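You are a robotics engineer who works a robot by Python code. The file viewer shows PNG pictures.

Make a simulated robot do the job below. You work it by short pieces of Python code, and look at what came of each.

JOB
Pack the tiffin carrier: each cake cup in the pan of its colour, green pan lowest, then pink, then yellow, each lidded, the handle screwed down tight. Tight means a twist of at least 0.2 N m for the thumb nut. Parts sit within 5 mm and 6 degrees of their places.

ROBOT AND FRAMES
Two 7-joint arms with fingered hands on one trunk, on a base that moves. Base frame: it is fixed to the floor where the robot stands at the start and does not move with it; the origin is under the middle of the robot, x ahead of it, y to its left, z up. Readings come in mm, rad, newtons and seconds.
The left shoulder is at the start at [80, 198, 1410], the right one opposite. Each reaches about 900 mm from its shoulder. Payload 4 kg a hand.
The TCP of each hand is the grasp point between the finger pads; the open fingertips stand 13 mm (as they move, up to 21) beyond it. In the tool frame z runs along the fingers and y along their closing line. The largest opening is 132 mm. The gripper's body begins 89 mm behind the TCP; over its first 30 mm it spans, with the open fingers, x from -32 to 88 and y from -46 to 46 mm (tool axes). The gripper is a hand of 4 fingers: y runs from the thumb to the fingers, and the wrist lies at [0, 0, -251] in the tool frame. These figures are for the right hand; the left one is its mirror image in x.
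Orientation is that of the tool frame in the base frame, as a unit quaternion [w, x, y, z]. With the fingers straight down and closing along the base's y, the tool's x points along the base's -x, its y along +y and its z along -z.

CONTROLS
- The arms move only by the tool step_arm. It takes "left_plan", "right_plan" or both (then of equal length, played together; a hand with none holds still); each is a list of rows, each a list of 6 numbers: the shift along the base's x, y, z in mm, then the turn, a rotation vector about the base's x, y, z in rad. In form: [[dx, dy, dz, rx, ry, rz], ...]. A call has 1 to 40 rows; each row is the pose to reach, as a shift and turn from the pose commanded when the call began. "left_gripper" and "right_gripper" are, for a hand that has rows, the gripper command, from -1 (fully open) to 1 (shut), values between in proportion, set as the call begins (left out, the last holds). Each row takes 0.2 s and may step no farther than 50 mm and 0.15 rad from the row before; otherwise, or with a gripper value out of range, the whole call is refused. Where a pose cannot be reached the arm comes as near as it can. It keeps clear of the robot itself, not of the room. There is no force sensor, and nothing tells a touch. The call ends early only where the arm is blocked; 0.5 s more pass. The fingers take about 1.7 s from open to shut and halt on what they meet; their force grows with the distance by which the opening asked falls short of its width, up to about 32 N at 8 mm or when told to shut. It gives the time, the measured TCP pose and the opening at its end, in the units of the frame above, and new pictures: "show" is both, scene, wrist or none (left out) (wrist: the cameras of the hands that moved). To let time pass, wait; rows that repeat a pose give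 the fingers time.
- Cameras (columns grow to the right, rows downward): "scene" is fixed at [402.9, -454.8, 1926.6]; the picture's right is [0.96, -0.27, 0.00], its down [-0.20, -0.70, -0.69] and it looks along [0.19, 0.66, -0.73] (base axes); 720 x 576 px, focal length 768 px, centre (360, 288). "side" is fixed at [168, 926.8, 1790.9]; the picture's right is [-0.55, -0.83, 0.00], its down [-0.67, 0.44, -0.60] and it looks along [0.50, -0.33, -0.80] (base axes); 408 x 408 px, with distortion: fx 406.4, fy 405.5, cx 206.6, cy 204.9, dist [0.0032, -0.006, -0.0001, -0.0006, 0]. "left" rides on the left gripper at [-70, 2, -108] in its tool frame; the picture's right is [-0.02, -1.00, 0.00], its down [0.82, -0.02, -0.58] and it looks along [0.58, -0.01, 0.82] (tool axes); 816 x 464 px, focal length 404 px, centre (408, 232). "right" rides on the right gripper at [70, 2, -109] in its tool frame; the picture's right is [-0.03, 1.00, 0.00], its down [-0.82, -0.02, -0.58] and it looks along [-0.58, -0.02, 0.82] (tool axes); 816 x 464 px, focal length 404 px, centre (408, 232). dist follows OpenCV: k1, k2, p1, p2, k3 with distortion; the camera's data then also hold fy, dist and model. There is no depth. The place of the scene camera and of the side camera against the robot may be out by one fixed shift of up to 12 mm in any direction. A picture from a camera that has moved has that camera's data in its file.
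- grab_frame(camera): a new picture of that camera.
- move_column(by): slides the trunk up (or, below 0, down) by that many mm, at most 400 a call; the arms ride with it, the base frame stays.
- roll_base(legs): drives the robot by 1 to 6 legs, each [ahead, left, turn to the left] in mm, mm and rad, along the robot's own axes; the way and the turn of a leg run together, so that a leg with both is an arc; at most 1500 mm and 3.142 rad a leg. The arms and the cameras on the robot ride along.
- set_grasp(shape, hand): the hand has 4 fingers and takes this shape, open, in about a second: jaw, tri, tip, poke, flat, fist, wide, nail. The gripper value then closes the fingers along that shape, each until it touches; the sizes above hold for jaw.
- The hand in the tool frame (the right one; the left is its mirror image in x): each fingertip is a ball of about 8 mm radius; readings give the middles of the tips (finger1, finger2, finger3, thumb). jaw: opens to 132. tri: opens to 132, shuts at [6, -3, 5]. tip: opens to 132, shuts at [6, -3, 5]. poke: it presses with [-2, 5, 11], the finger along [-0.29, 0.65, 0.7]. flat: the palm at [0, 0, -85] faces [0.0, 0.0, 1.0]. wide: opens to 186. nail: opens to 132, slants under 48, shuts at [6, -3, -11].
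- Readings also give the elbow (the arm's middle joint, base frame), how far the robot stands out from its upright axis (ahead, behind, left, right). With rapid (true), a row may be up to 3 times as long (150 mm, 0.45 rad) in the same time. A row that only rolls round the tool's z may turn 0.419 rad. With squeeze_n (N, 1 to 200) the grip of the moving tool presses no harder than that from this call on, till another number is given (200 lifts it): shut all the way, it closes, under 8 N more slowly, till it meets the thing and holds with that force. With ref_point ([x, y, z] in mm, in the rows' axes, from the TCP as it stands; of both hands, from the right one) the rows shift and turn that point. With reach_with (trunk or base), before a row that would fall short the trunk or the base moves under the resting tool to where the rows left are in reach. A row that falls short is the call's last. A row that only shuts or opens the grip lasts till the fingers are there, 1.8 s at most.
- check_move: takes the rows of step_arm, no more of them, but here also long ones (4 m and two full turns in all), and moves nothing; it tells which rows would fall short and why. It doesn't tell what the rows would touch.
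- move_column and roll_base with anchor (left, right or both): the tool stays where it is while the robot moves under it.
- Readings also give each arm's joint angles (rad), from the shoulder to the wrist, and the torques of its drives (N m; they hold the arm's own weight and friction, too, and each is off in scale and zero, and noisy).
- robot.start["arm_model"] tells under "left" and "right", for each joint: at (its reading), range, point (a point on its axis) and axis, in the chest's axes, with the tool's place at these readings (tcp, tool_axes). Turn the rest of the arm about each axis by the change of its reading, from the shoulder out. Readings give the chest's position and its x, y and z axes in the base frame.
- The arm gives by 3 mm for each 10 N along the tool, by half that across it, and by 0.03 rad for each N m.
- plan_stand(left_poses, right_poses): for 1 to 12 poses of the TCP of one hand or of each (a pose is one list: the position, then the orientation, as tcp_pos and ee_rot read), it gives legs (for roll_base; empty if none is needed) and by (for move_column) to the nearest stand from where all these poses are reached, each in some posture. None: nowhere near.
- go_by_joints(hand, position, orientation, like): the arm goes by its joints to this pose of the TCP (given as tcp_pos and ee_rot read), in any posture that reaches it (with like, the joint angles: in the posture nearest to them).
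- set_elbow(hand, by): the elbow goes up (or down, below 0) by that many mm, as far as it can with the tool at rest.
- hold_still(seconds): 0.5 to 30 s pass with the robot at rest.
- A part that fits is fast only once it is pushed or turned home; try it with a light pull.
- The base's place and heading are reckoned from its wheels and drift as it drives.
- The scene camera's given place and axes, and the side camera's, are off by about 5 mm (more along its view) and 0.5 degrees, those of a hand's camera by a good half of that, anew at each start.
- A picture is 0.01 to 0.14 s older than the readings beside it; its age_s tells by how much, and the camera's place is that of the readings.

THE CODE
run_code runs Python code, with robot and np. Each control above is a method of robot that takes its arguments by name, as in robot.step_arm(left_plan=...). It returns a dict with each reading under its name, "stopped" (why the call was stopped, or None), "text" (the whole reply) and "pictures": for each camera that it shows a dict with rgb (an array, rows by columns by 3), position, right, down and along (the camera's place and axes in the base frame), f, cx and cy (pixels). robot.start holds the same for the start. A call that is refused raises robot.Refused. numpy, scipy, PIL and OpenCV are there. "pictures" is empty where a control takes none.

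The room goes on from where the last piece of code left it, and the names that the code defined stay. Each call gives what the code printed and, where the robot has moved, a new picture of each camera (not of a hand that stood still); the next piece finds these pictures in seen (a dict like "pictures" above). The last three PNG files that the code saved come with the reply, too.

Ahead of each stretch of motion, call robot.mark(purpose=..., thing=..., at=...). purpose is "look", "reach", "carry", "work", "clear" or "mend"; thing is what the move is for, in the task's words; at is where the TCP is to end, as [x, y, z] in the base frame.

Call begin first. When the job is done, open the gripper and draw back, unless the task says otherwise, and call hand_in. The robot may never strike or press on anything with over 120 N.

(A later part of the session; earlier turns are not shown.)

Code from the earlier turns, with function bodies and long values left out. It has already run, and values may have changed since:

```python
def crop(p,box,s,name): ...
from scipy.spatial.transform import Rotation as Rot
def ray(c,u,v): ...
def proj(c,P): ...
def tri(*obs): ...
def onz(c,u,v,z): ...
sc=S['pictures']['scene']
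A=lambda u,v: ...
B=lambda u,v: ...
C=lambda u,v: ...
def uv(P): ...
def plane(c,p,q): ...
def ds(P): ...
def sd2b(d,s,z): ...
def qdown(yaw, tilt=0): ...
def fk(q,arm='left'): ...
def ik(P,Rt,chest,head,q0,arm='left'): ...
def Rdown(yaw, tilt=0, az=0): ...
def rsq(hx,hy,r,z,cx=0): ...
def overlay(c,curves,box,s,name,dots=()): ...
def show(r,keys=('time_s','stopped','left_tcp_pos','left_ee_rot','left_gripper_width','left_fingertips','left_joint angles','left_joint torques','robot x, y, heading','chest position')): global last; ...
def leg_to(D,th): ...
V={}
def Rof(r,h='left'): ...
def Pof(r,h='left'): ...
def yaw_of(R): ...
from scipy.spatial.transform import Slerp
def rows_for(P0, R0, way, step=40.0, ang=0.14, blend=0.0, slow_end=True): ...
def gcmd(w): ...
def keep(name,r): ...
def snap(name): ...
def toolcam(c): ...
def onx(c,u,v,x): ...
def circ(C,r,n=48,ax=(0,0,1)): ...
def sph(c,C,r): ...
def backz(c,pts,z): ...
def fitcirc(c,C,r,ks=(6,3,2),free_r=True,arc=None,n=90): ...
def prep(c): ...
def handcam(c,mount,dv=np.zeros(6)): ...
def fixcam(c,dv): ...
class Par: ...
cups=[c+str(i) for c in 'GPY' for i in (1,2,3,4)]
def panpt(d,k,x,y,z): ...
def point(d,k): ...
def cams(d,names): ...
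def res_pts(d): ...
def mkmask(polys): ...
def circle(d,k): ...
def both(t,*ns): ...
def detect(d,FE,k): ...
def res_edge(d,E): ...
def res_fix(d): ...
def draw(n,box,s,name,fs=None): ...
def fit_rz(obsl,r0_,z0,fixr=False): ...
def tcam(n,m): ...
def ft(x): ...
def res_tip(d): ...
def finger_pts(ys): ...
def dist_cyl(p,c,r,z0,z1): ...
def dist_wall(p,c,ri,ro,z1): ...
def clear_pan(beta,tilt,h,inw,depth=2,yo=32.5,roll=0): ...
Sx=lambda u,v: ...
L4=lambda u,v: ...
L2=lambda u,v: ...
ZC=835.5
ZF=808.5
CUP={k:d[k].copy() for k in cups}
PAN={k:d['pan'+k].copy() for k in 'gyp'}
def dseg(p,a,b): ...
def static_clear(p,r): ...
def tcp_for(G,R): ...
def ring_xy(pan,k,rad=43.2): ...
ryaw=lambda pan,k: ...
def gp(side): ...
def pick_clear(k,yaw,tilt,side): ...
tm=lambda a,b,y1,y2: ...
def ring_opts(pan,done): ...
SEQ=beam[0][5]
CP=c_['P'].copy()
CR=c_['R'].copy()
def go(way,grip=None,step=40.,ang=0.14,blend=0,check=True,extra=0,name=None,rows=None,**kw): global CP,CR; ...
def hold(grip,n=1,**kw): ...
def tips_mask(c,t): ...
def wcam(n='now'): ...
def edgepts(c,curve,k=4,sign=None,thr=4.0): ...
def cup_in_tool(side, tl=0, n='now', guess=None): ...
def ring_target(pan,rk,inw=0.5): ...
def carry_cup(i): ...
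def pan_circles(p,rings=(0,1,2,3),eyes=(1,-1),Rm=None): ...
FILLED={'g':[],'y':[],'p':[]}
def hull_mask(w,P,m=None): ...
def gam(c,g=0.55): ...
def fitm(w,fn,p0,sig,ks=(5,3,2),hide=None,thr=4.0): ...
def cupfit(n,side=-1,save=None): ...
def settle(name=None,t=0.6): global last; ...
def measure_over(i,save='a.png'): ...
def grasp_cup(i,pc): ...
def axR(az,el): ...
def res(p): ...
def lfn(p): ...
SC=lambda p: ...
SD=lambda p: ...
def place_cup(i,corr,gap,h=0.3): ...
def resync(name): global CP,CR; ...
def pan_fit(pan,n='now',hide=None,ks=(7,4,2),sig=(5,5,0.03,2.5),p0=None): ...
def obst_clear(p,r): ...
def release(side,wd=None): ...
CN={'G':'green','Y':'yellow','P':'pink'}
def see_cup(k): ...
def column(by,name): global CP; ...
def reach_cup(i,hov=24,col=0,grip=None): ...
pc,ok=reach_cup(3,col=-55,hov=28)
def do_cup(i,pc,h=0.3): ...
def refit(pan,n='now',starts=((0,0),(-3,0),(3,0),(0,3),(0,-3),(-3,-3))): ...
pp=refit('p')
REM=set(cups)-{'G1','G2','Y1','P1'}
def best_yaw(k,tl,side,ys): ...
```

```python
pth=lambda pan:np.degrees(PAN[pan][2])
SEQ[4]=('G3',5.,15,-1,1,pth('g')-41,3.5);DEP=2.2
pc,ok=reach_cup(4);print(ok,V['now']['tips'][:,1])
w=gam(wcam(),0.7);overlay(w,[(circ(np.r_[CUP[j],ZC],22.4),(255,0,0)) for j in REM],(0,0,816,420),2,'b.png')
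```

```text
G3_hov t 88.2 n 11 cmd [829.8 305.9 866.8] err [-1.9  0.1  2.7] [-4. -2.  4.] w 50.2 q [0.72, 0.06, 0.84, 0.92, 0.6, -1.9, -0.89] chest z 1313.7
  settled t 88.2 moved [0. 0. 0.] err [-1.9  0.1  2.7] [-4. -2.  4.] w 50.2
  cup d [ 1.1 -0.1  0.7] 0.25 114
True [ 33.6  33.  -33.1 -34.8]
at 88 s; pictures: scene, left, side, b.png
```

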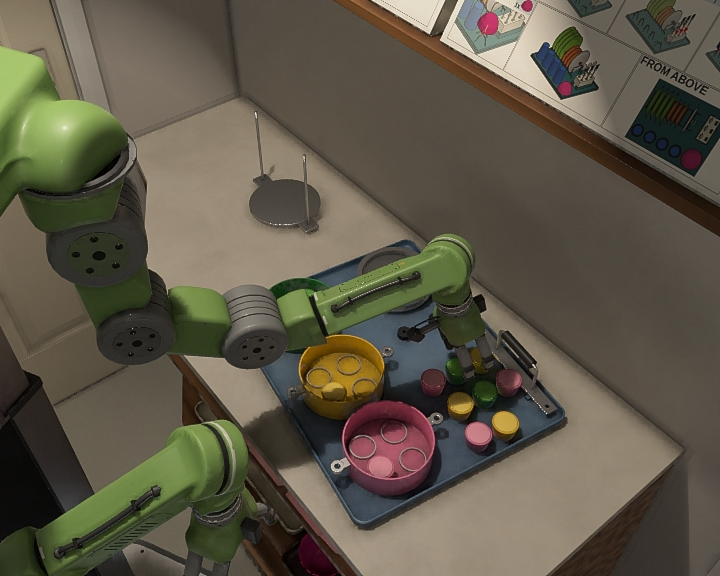

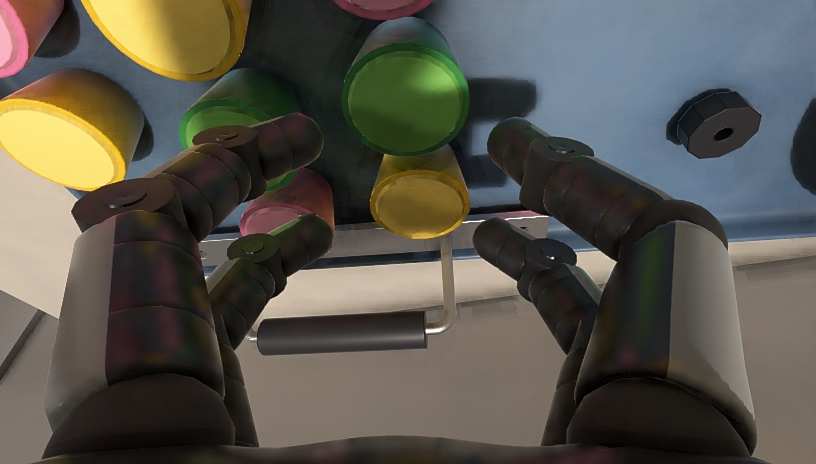

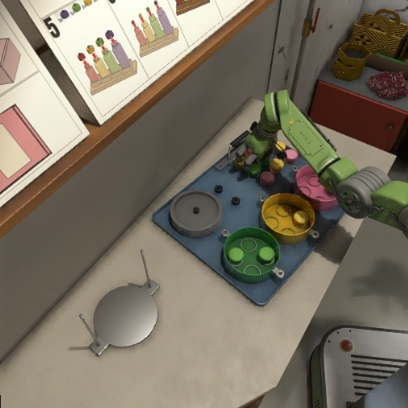

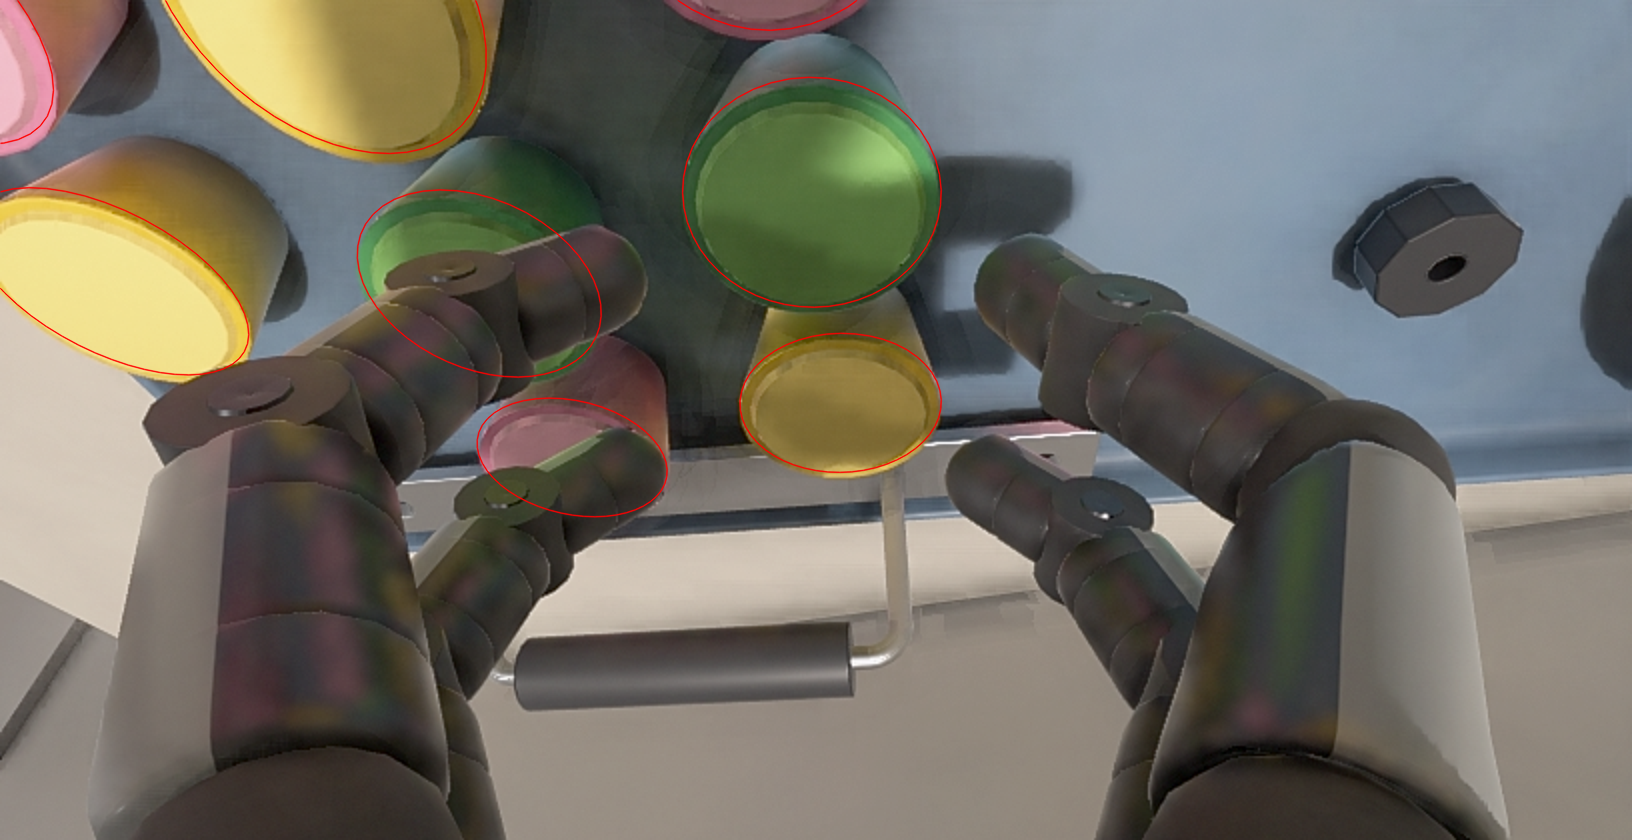

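```python
def grasp_cup(i,pc):
    k,y,tl,side,rk,ry,_=SEQ[i];R=Rdown(y,tl,y);err=V['now']['P0']-CP;dm=pc-np.r_[CUP[k],ZC]
    G=np.r_[CUP[k],ZC-DEP]+0.5*dm-0.4*err
    T=G-R@gp(side)
    go([(np.r_[T[:2],CP[2]-10],R),(T,R)],step=14)
    inh,sw,q_,foot,top=cupfit('now',side);e=top-[0,0,DEP]-(V['now']['P0']+V['now']['R0']@gp(side));print('  cup - pinch',e,q_)
    if q_[1]>55 and(abs(e@R[:,0])>2.8 or e[2]<-1.5 or e[2]>2.5): go([(CP+0.8*e,R)],step=5)
    hold(gcmd(37),squeeze_n=12,name=k+'_grip');print('  tips',V['now']['tips'][:,1]);REM.discard(k)
grasp_cup(4,pc);carry_cup(4);settle();corr,gap,pp,ok=measure_over(4);print(ok)
```

```text
v42 t 89.2 n 3 cmd [831.1 305.8 842.1] err [-0.4 -1.7  1.5] [-3. -0.  4.] w 50.2 q [0.72, 0.09, 0.78, 0.9, 0.55, -1.81, -0.93] chest z 1313.7
  cup - pinch [-0.5  1.2 -0.3] (0.46, 79)
G3_grip t 90.3 n 1 cmd [831.1 305.8 842.1] err [-0.6 -1.5  1.5] [-3. -1.  3.] w 35.5 q [0.72, 0.09, 0.78, 0.9, 0.55, -1.81, -0.93] chest z 1313.7
  tips [ 28.3  12.1 -12.6 -28.4]
G3_over t 93.2 n 12 cmd [549.3 521.5 862.1] err [-0.2  1.8  0.9] [-6. -1.  4.] w 38.3 q [1.63, -0.51, 1.01, 1.43, 1.18, -2.38, -1.98] chest z 1311.0
  settled t 93.2 moved [0. 0. 0.] err [-0.2  1.8  0.9] [-6. -1.  4.] w 38.3
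  in hand [-18.2   0.4   2.4] swing -0.1 0.56 56 | pan d [ 0.5 -0.6] 0.12 0.1 0.22 266 | corr [ 1.4 -2.3] gap 17.3
True
at 93 s; pictures: scene, left, side, a.png
```

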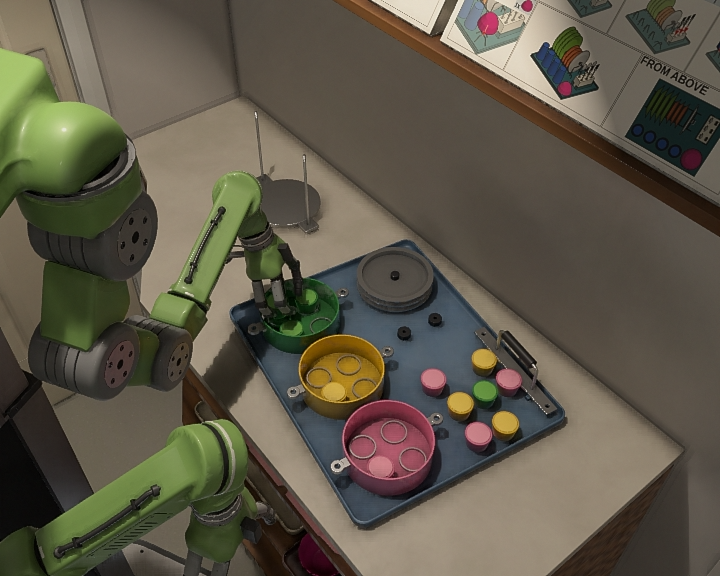

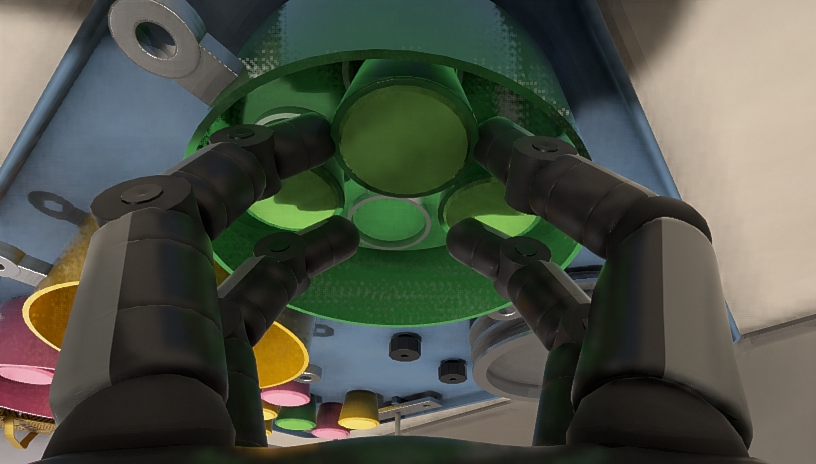

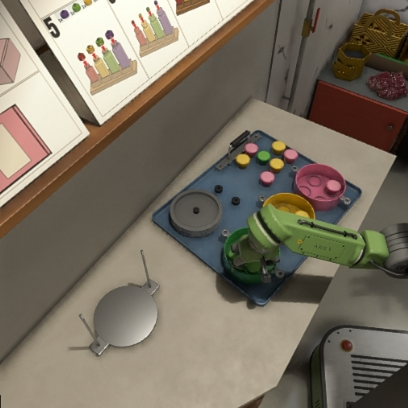

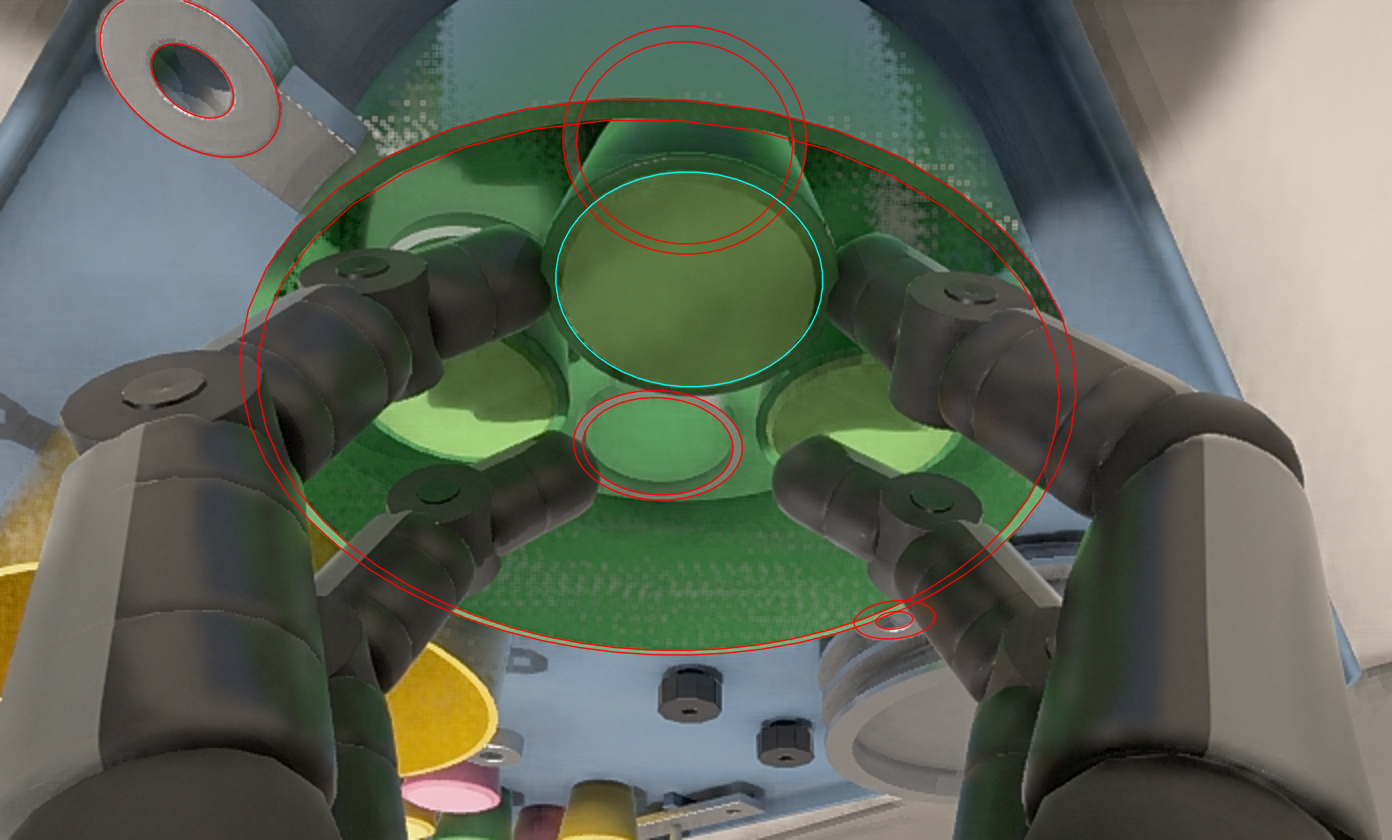

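```python
def place_cup(i,corr,gap,h=0.3):
    k,y,tl,side,rk,ry,_=SEQ[i];pan=k[0].lower();err=V['now']['P0']-CP
    inw=-side*CR[:2,0]*(0.5 if tl else 0.3)
    dxy=corr+0.35*err[:2]+inw;dz=-(gap-h)+0.4*err[2]
    go([(CP+np.r_[dxy,dz*0.4],CR),(CP+np.r_[dxy,dz],CR)],step=7)
    corr,gap,pp,ok=measure_over(i)
    if ok and(2.0<=np.linalg.norm(corr)<4 or gap>h+1.5):
        go([(CP+np.r_[0.8*corr,min(0,h-gap)],CR)],step=5);corr,gap,pp,ok=measure_over(i)
    if not(ok and np.linalg.norm(corr)<2.3 and gap<h+1.6): print('NOT RELEASED');return False
    robot.mark(purpose='clear',thing=CN[k[0]]+' cake cup',at=list(CP+[0,0,35]))
    rel=release(side,49.5 if side<0 else 53.5);FILLED[pan].append(rk);settle();pp=refit(pan)
    if np.linalg.norm(pp[:2]-PAN[pan][:2])>1.5: PAN[pan]=pp[:3].copy()
    return rel
print(place_cup(4,corr,gap,h=1.8))
```

```text
v45 t 94.5 n 4 cmd [551.  519.6 847. ] err [-2.5  0.   0.9] [-5. -1.  7.] w 36.8 q [1.62, -0.5, 0.96, 1.44, 1.13, -2.33, -2.03] chest z 1311.0
  in hand [-18.1   0.4   2.5] swing 0.1 0.42 61 | pan d [-0.1 -0.3] 0.21 -0.6 0.19 242 | corr [1.1 1.7] gap 2.9
v46 t 95.3 n 1 cmd [551.9 521.  845.9] err [-0.1 -1.5  1.2] [-5. -1.  7.] w 37.0 q [1.62, -0.5, 0.95, 1.44, 1.13, -2.32, -2.03] chest z 1311.0
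  in hand [-18.4   0.6   2.1] swing -0.5 0.6 56 | pan d [ 1.1 -1.5] 0.19 -0.4 0.21 248 | corr [-0.3  0.6] gap 2.1
NOT RELEASED
False
at 95 s; pictures: scene, left, side, a.png
```

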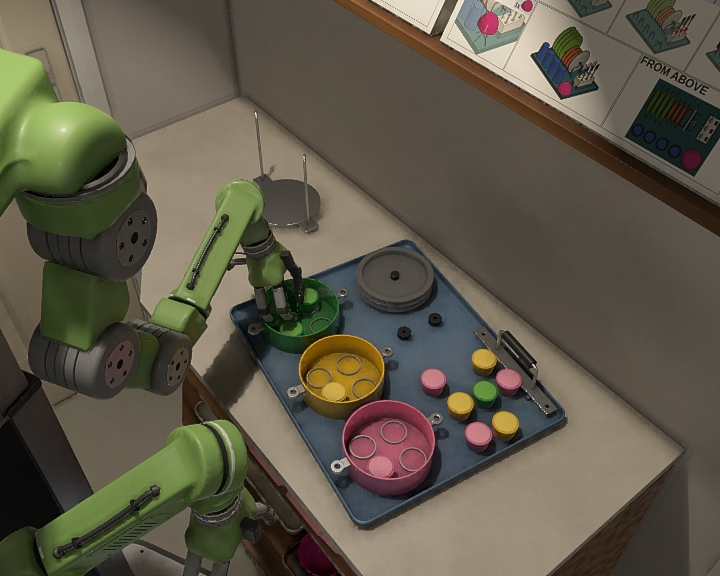

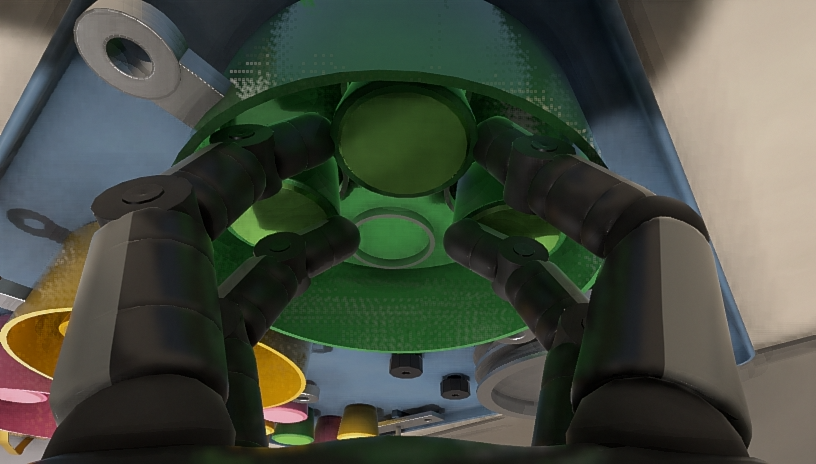

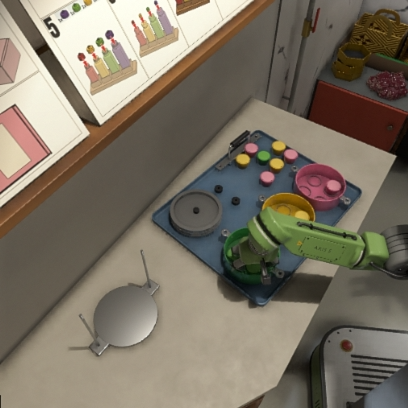

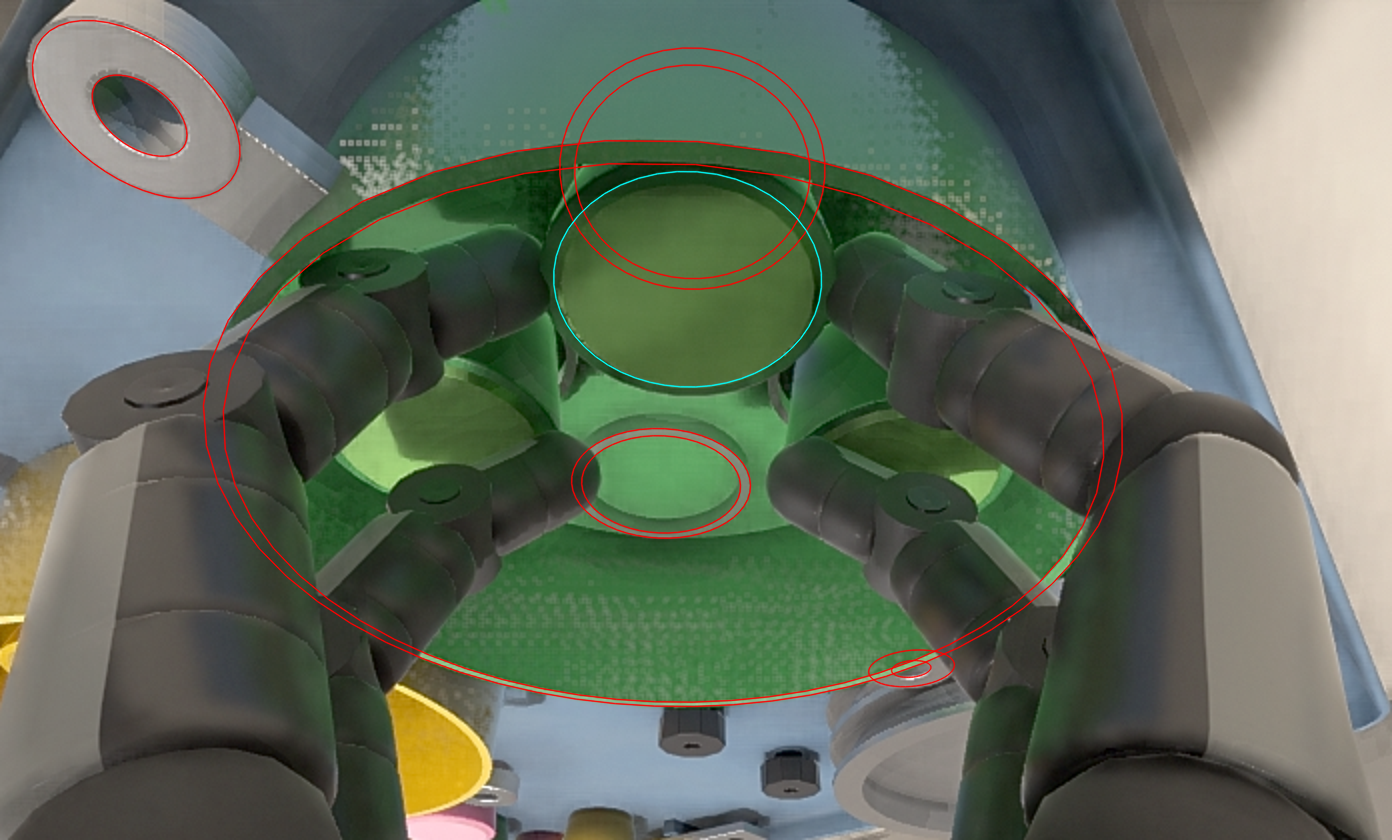

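```python
import inspect
def measure_over(i,save='a.png'):
    k,y,tl,side,rk,ry,_=SEQ[i];pan=k[0].lower();w=gam(wcam(),0.7);w.pop('sm')
    inh,sw,(rc,nc),foot,top=cupfit('now',side)
    hide=hull_mask(w,np.r_[circ(top,23.5),circ(foot,19)])
    for j in FILLED[pan]: hull_mask(w,np.r_[circ(np.r_[ring_xy(pan,j),ZF+30],24),circ(np.r_[ring_xy(pan,j),ZF],23)],hide)
    rings=[j for j in range(4) if j not in FILLED[pan]]
    pp,rp,npn=fitm(w,lambda p:pan_circles(p,rings),np.r_[PAN[pan],0],[2,2,0.02,1.5],ks=(6,3,2),hide=hide)
    a=pp[2]+np.radians(45+90*rk);ring=pp[:2]+(43.2-0.3)*np.array([np.cos(a),np.sin(a)])
    aim=0.5*(foot+top);gap=foot[2]-(ZF+pp[3])
    print('  in hand',inh,'swing',sw,rc,nc,'| pan d',pp[:2]-PAN[pan][:2],round(np.degrees(pp[2]-PAN[pan][2]),2),round(pp[3],1),rp,npn,'| corr',ring-aim[:2],'gap',round(gap,1))
    if save: overlay(w,[(circ(c_[0],c_[1]),(255,0,0)) for c_ in pan_circles(pp,rings)]+[(circ(top,20),(0,255,255))],(60,0,756,420),2,save)
    ok=rc<0.8 and nc>40 and rp<0.45 and npn>120 and np.linalg.norm(ring-aim[:2])<7 and abs(sw)<7
    return ring-aim[:2],gap,pp,ok
robot.mark(purpose='clear',thing='green cake cup',at=list(CP+[0,0,35]))
print(release(-1,49.5));FILLED['g'].append(1);settle();pp=refit('g')
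```

```text
v47 t 96.8 n 1 cmd [551.9 521.  845.9] err [ 0.1 -0.9  3. ] [-3. -6.  7.] w 52.0 q [1.62, -0.5, 0.95, 1.44, 1.13, -2.32, -2.03] chest z 1311.8
  tips [ 33.3  34.7 -35.9 -32.5]
True
  settled t 96.8 moved [0. 0. 0.] err [ 0.1 -0.9  3. ] [-3. -6.  7.] w 52.0
pan g [ 1.3 -1.2] 0.14 -0.2 0.2 306
   cup 2 off [-2.1 -0.4  0.1] 0.41 25
   cup 0 off [0.9 1.2 0.3] 0.17 50
   cup 1 off [ 1.5 -0.8  0.1] 0.42 76
at 97 s; pictures: scene, left, side, a.png
```

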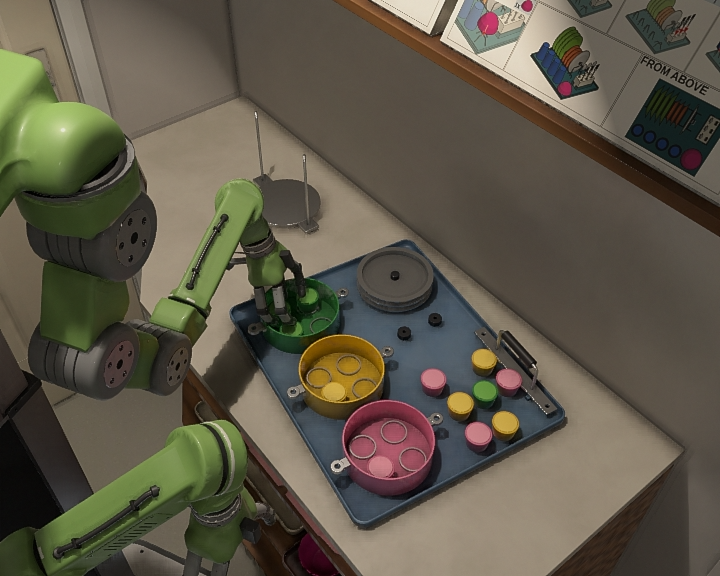

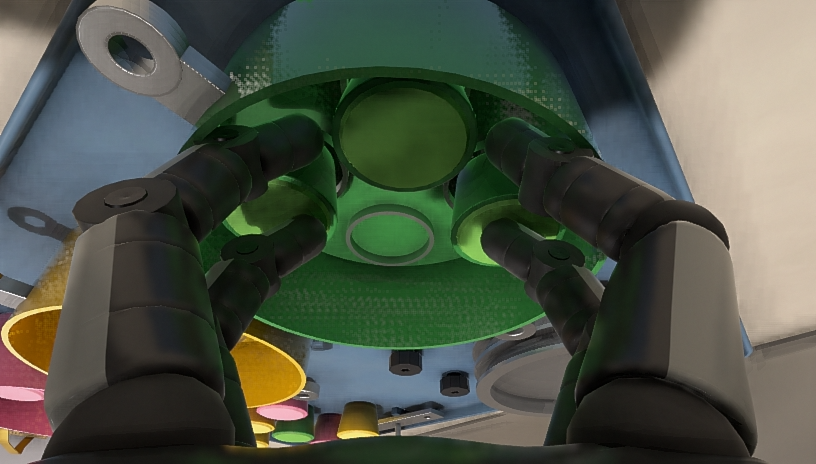

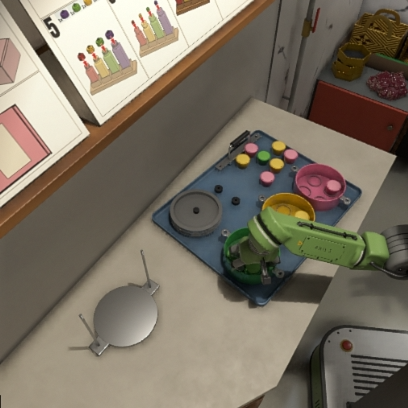

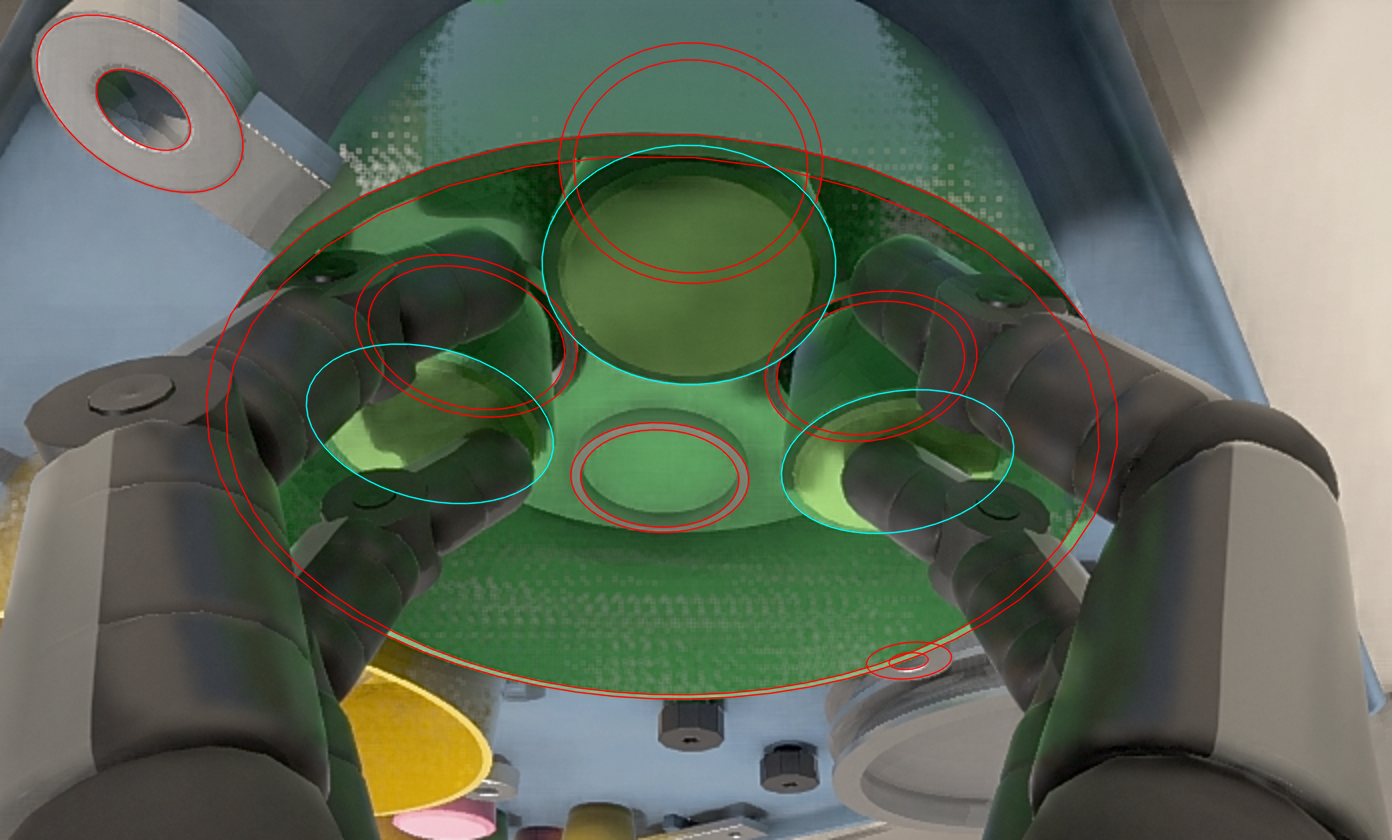

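```python
def fixfit(pic,C,r):
    c=SC(pic);c={k:v for k,v in c.items() if k!='sm'}
    o=[fitm(c,lambda p:[(np.r_[p,C[2]],r)],C[:2]+s_,[8,8],ks=(2.5,1.5,1.5)) for s_ in((0,0),(4,0),(0,-4),(4,-4))]
    return max(o,key=lambda x:x[2])
for j in sorted(REM):
    a=fixfit(sc,np.r_[CUP[j],ZC],22.4);b=fixfit(seen['scene'],np.r_[CUP[j],ZC],22.4);print(j,a[0]-CUP[j],b[0]-a[0],a[2],b[2])
    if np.linalg.norm(b[0]-a[0])>2: CUP[j]=CUP[j]+b[0]-a[0]
best_yaw('Y2',0,1,range(-45,40,5));best_yaw('Y2',0,-1,range(130,185,5))
```

```text
G4 [ 1.2 -1.7] [ 0.4 -0.3] 36 36
P2 [-0.  -0.2] [-0.2 -0.5] 67 67
P3 [-0.  -0.1] [-0.  0.] 66 66
P4 [-0.  -0.2] [ 0.  -0.1] 67 67
Y2 [-0.2 -0. ] [ 2.4 -7.5] 65 64
Y3 [-0.  -0.1] [ 0.1 -0.2] 67 67
Y4 [-0.1 -0.1] [ 0.  -0.1] 67 67
Y2 [(-45, -8.9, 606), (-40, -4.8, 605), (-35, -0.7, 604), (-30, 2.6, 603), (-25, 1.9, 603), (-20, 1.8, 602), (-15, 2.3, 601), (-10, 3.4, 601), (-5, 1.7, 601), (0, -1.0, 601), (5, -4.0, 601), (10, -6.7, 601), (15, -8.4, 601), (20, -9.1, 602), (25, -9.8, 602), (30, -9.1, 603), (35, -7.6, 603)]
Y2 [(130, -13.0, 607), (135, -8.9, 606), (140, -4.8, 605), (145, -0.7, 604), (150, 3.3, 603), (155, 5.1, 603), (160, 5.0, 602), (165, 5.5, 601), (170, 5.4, 601), (175, 2.7, 601), (180, -0.8, 601)]
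at 97 s; pictures: none, as the robot has not moved
```

```python
def grasp_cup(i,pc):
    k,y,tl,side,rk,ry,_=SEQ[i];R=Rdown(y,tl,y);err=V['now']['P0']-CP;dm=pc-np.r_[CUP[k],ZC]
    G=np.r_[CUP[k],ZC-DEP]+0.6*dm-0.5*err
    T=G-R@gp(side)
    go([(np.r_[T[:2],CP[2]-10],R),(T,R)],step=14)
    inh,sw,q_,foot,top=cupfit('now',side);e=top-[0,0,DEP]-(V['now']['P0']+V['now']['R0']@gp(side));print('  cup - pinch',e,q_)
    if q_[1]>55 and(abs(e@R[:,0])>2.8 or e[2]<-1.6 or e[2]>2.2): go([(CP+0.8*e,R)],step=5)
    hold(gcmd(37),squeeze_n=7,name=k+'_grip');print('  tips',V['now']['tips'][:,1]);REM.discard(k)
PAN['g']=PAN['g']+[0.6,-0.6,0.002]
SEQ[5]=('Y2',-11.,0,1,0,pth('y')+45,3.4);DEP=3.2
pc,ok=reach_cup(5,hov=26);print(ok,V['now']['tips'][:,1])
w=gam(wcam(),0.7);overlay(w,[(circ(np.r_[CUP[j],ZC],22.4),(255,0,0)) for j in REM],(0,0,816,420),2,'b.png')
```

```text
Y2_hov t 99.5 n 11 cmd [848.6 312.4 863.3] err [-2.4  0.4  2.4] [-5. -1.  4.] w 50.3 q [0.74, 0.48, 0.66, 0.53, 0.7, -2.05, -1.11] chest z 1311.7
  settled t 99.5 moved [0. 0. 0.] err [-2.4  0.4  2.4] [-5. -1.  4.] w 50.3
  cup d [0.5 0.  0.6] 0.22 115
True [ 33.3  33.1 -32.8 -32.5]
at 99 s; pictures: scene, left, side, b.png
```

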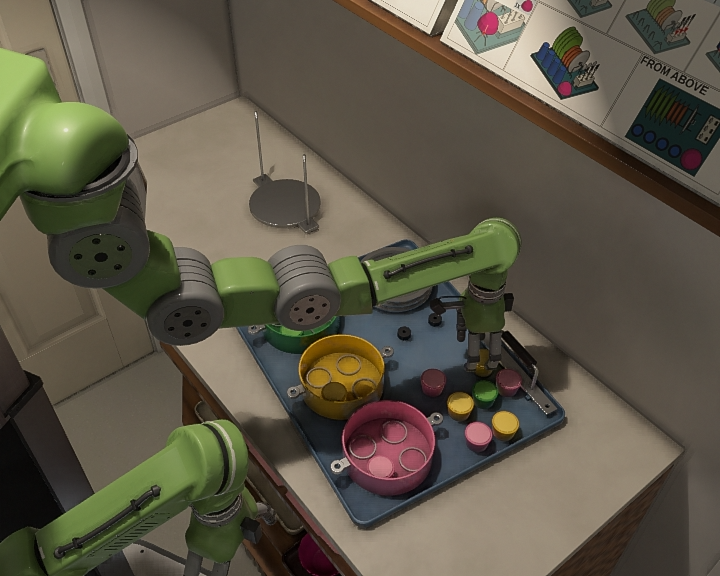

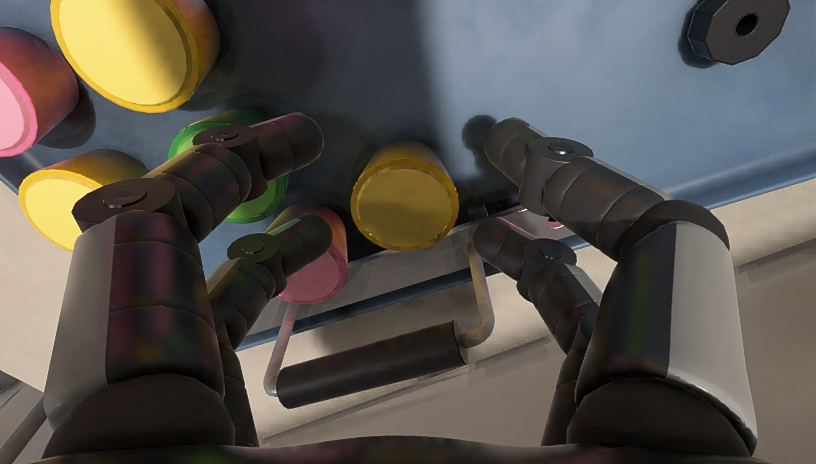

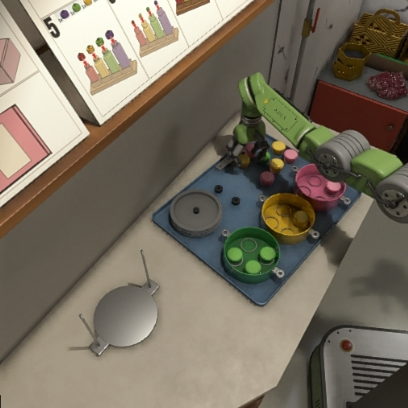

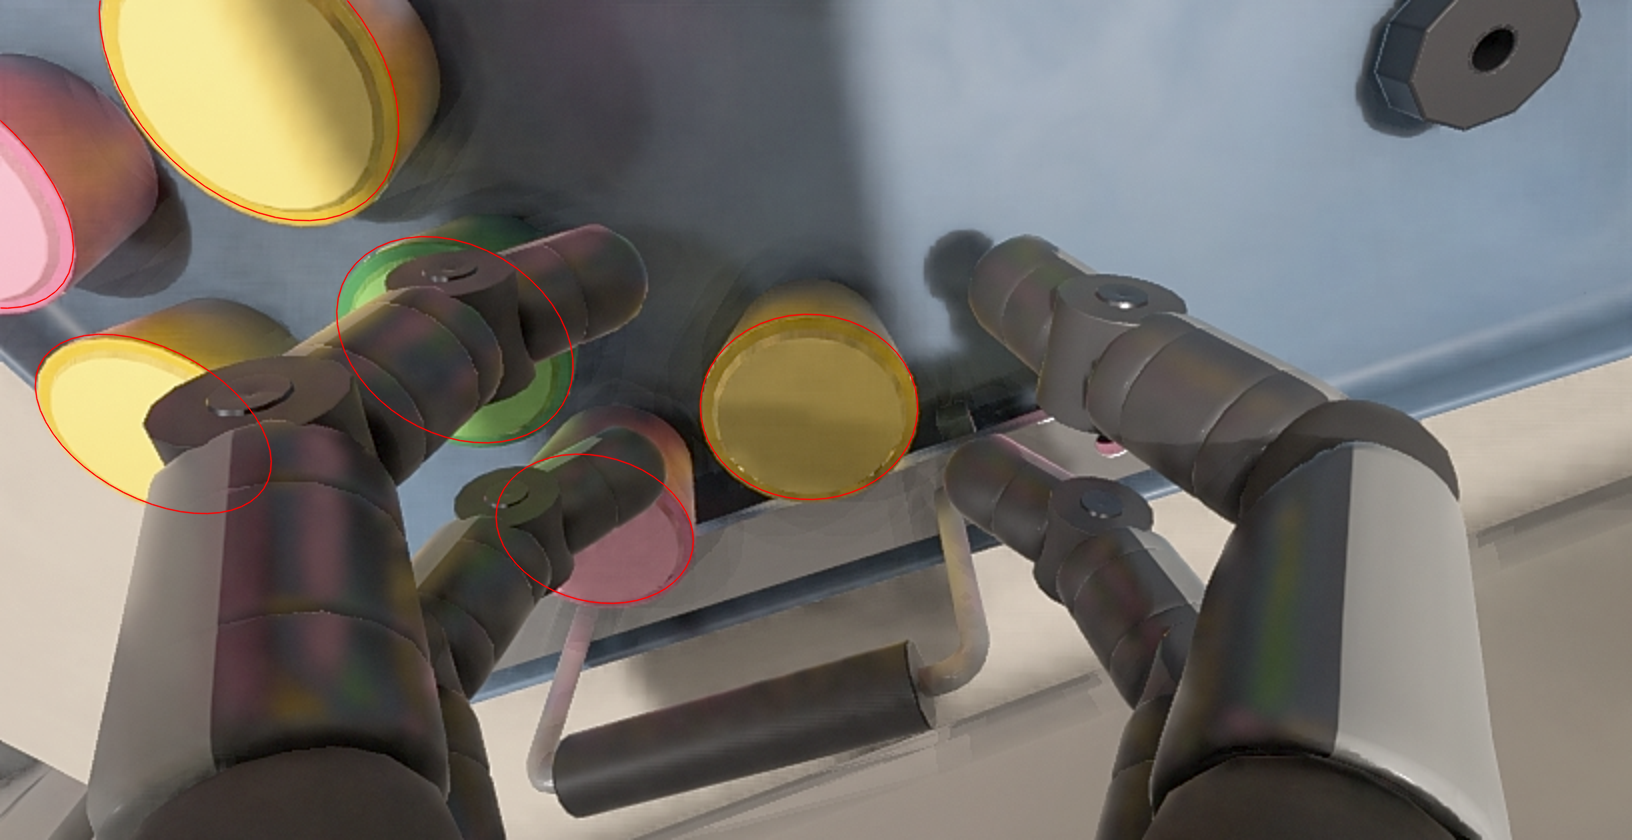

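```python
if ok: print(do_cup(5,pc))
```

```text
v49 t 100.4 n 3 cmd [850.  312.2 836.4] err [-1.5 -0.1 -0.1] [-7. -2.  4.] w 50.3 q [0.74, 0.52, 0.56, 0.52, 0.64, -1.94, -1.17] chest z 1311.7
  cup - pinch [0.8 0.2 0.7] (0.34, 95)
Y2_grip t 101.7 n 1 cmd [850.  312.2 836.4] err [-1.8  0.1  0.4] [-6. -5.  3.] w 37.5 q [0.74, 0.52, 0.56, 0.52, 0.64, -1.94, -1.17] chest z 1311.7
  tips [ 26.1  28.7 -28.4 -25.8]
Y2_over t 104.8 n 13 cmd [622.6 365.7 856.4] err [-3.7 -0.3  0.1] [4. 2. 6.] w 37.2 q [0.92, -0.71, 1.43, 1.06, 0.79, -2.23, 0.01] chest z 1310.1
  settled t 104.8 moved [0. 0. 0.] err [-3.7 -0.3  0.1] [4. 2. 6.] w 37.2
  in hand [18.9  0.3  1.2] swing 0.3 0.2 87 | pan d [-0.8 -0.1] 0.14 0.3 0.24 354 | corr [ 2.3 -0.1] gap 16.5
v52 t 106.1 n 4 cmd [623.5 365.2 840.2] err [-1.2 -0.8 -1. ] [4. 1. 4.] w 36.5 q [0.92, -0.68, 1.38, 1.05, 0.76, -2.17, -0.02] chest z 1310.1
  in hand [19.2 -0.1  1.7] swing 0.6 0.36 69 | pan d [0.4 0.5] 0.1 -0.8 0.29 283 | corr [0.3 0.9] gap -0.1
v53 t 107.2 n 1 cmd [623.5 365.2 840.2] err [-1.2 -0.9 -0.7] [4. 0. 4.] w 51.6 q [0.92, -0.68, 1.38, 1.05, 0.76, -2.17, -0.02] chest z 1309.5
  tips [ 34.2  31.  -31.3 -34.9]
v54 t 108.1 n 1 cmd [623.5 365.2 840.2] err [-1.5 -1.1 -0.6] [4. 0. 4.] w 56.7 q [0.92, -0.68, 1.38, 1.05, 0.76, -2.17, -0.02] chest z 1309.5
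  tips [ 36.3  37.1 -35.6 -36.7]
  settled t 108.1 moved [0. 0. 0.] err [-1.5 -1.1 -0.6] [4. 0. 4.] w 56.7
pan y [2.1 1.3] -0.45 -0.8 0.3 292
   cup 2 off [0.1 1.4 0. ] 0.17 34
   cup 0 off [-0.2 -1.9 -0.1] 0.24 98
True
at 108 s; pictures: scene, left, side, a.png
```

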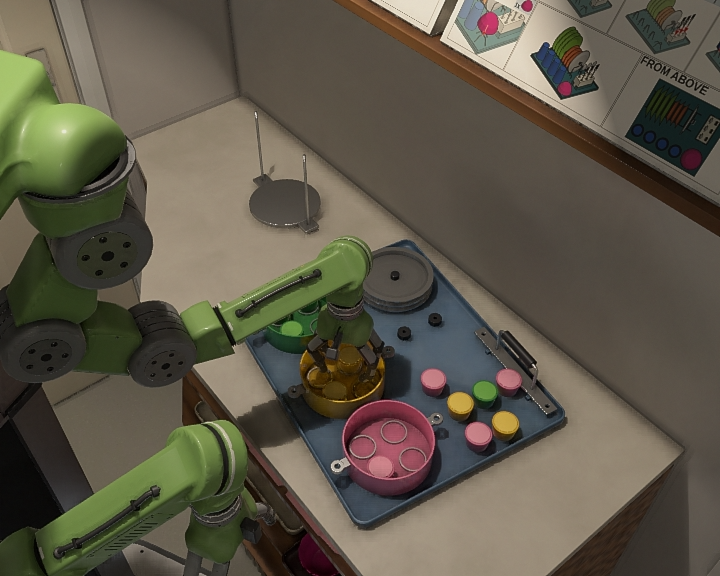

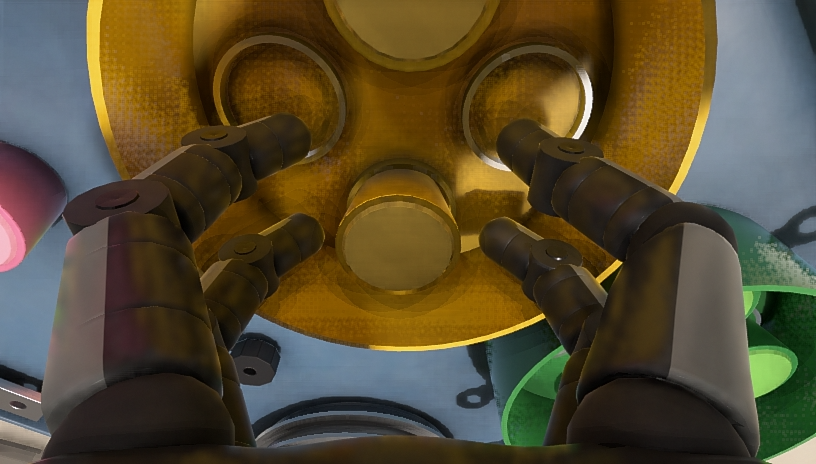

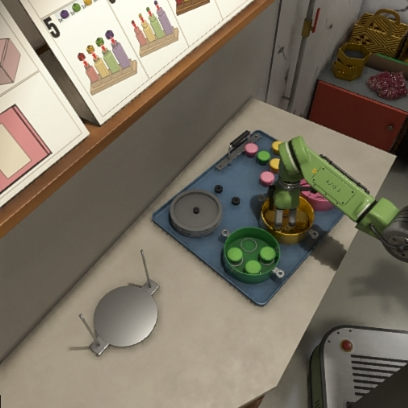

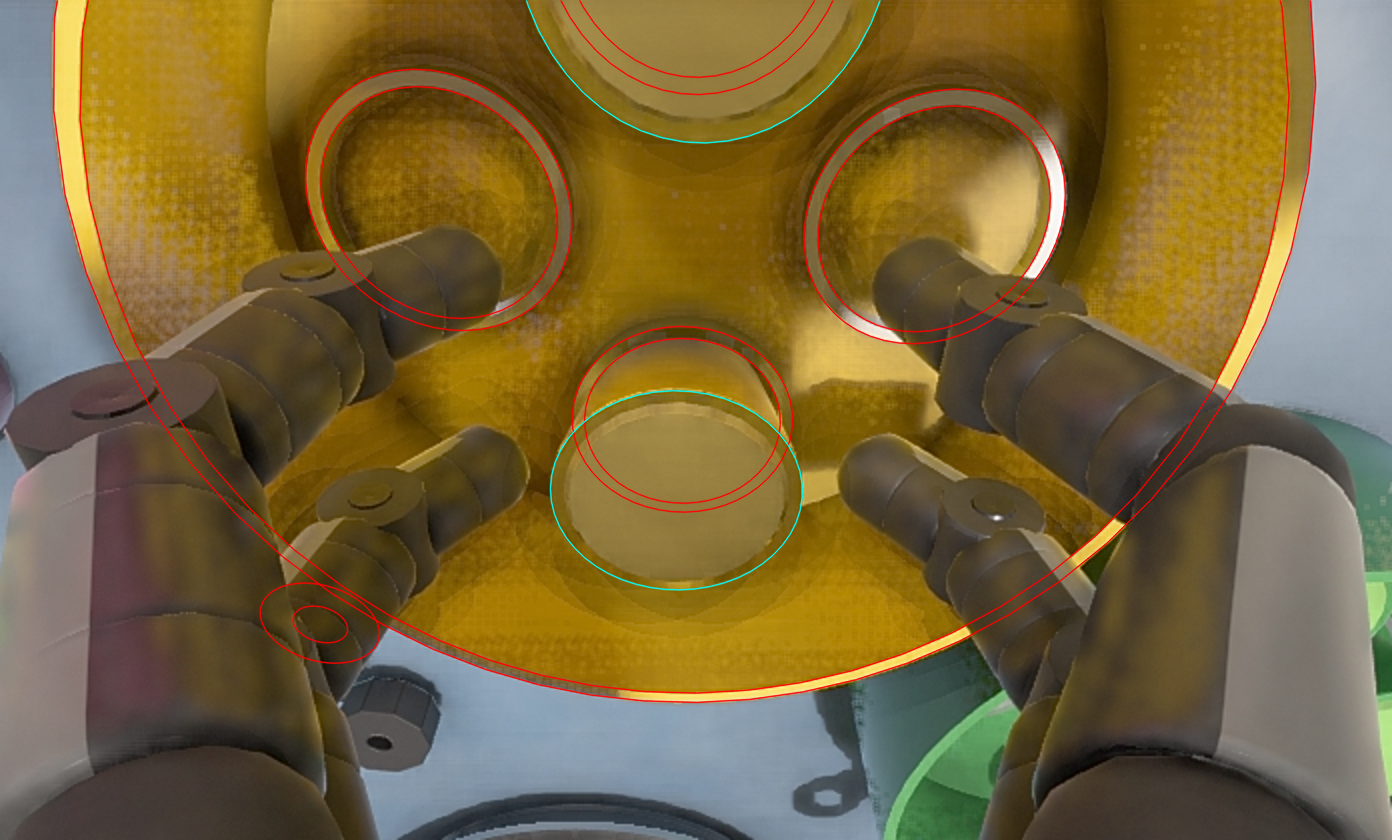

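```python
def release(side,wd=None):
    idx=(0,3) if side<0 else (1,2);wd=50.5 if side<0 else 56
    for n_ in range(3):
        hold(gcmd(wd+4*n_));t=V['now']['tips'];print('  tips',t[:,1])
        if min(abs(t[idx[0],1]),abs(t[idx[1],1]))>31.5: return True
    return False
best_yaw('P3',0,1,range(0,36,3))
SEQ[6]=('P3',17.,0,1,0,pth('p')+45,5)
def reach_cup(i,hov=24,col=0,grip=None):
    k,y,tl,side,rk,ry,_=SEQ[i];R0=CR.copy();R=Rdown(y,tl,y);G0=CP+CR@gp(side);T=CUP[k]
    Rm=Slerp([0,1],Rot.from_matrix([R0,R]));P=lambda xy,z,R_:(np.r_[xy,z]-R_@gp(side),R_)
    robot.mark(purpose='reach',thing=CN[k[0]]+' cake cup',at=list(P(T,ZC-DEP,R)[0]))
    way=[(CP+[0,0,34],R0),P(G0[:2]+0.12*(T-G0[:2]),886,Rm(0.06).as_matrix())]
    way+=[P(G0[:2]+0.9*(T-G0[:2]),882,Rm(0.97).as_matrix()),P(T,ZC-DEP+hov+10,R),P(T,ZC-DEP+hov,R)]
    go(way,blend=5,step=42,name=k+'_hov',grip=grip);settle()
    return see_cup(k)
pc,ok=reach_cup(6,hov=24,grip=gcmd(52));print(ok,V['now']['tips'][:,1])
```

```text
P3 [(0, -4.0, 621), (3, -1.5, 621), (6, 1.0, 621), (9, 3.5, 621), (12, 6.0, 621), (15, 5.0, 622), (18, 2.5, 622), (21, -0.1, 622), (24, -2.6, 623), (27, -5.2, 623), (30, -7.7, 624), (33, -10.3, 624)]
P3_hov t 110.4 n 9 cmd [873.  249.6 861.3] err [-1.  -1.1 -2.9] [3. 2. 1.] w 50.7 q [0.63, 0.68, 0.52, 0.36, 0.61, -1.89, -0.59] chest z 1309.9
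  settled t 110.4 moved [0. 0. 0.] err [-1.  -1.1 -2.9] [3. 2. 1.] w 50.7
  cup d [ 1.3  0.4 -0.5] 0.23 111
True [ 33.2  34.  -33.6 -34.1]
at 110 s; pictures: scene, left, side, b.png
```

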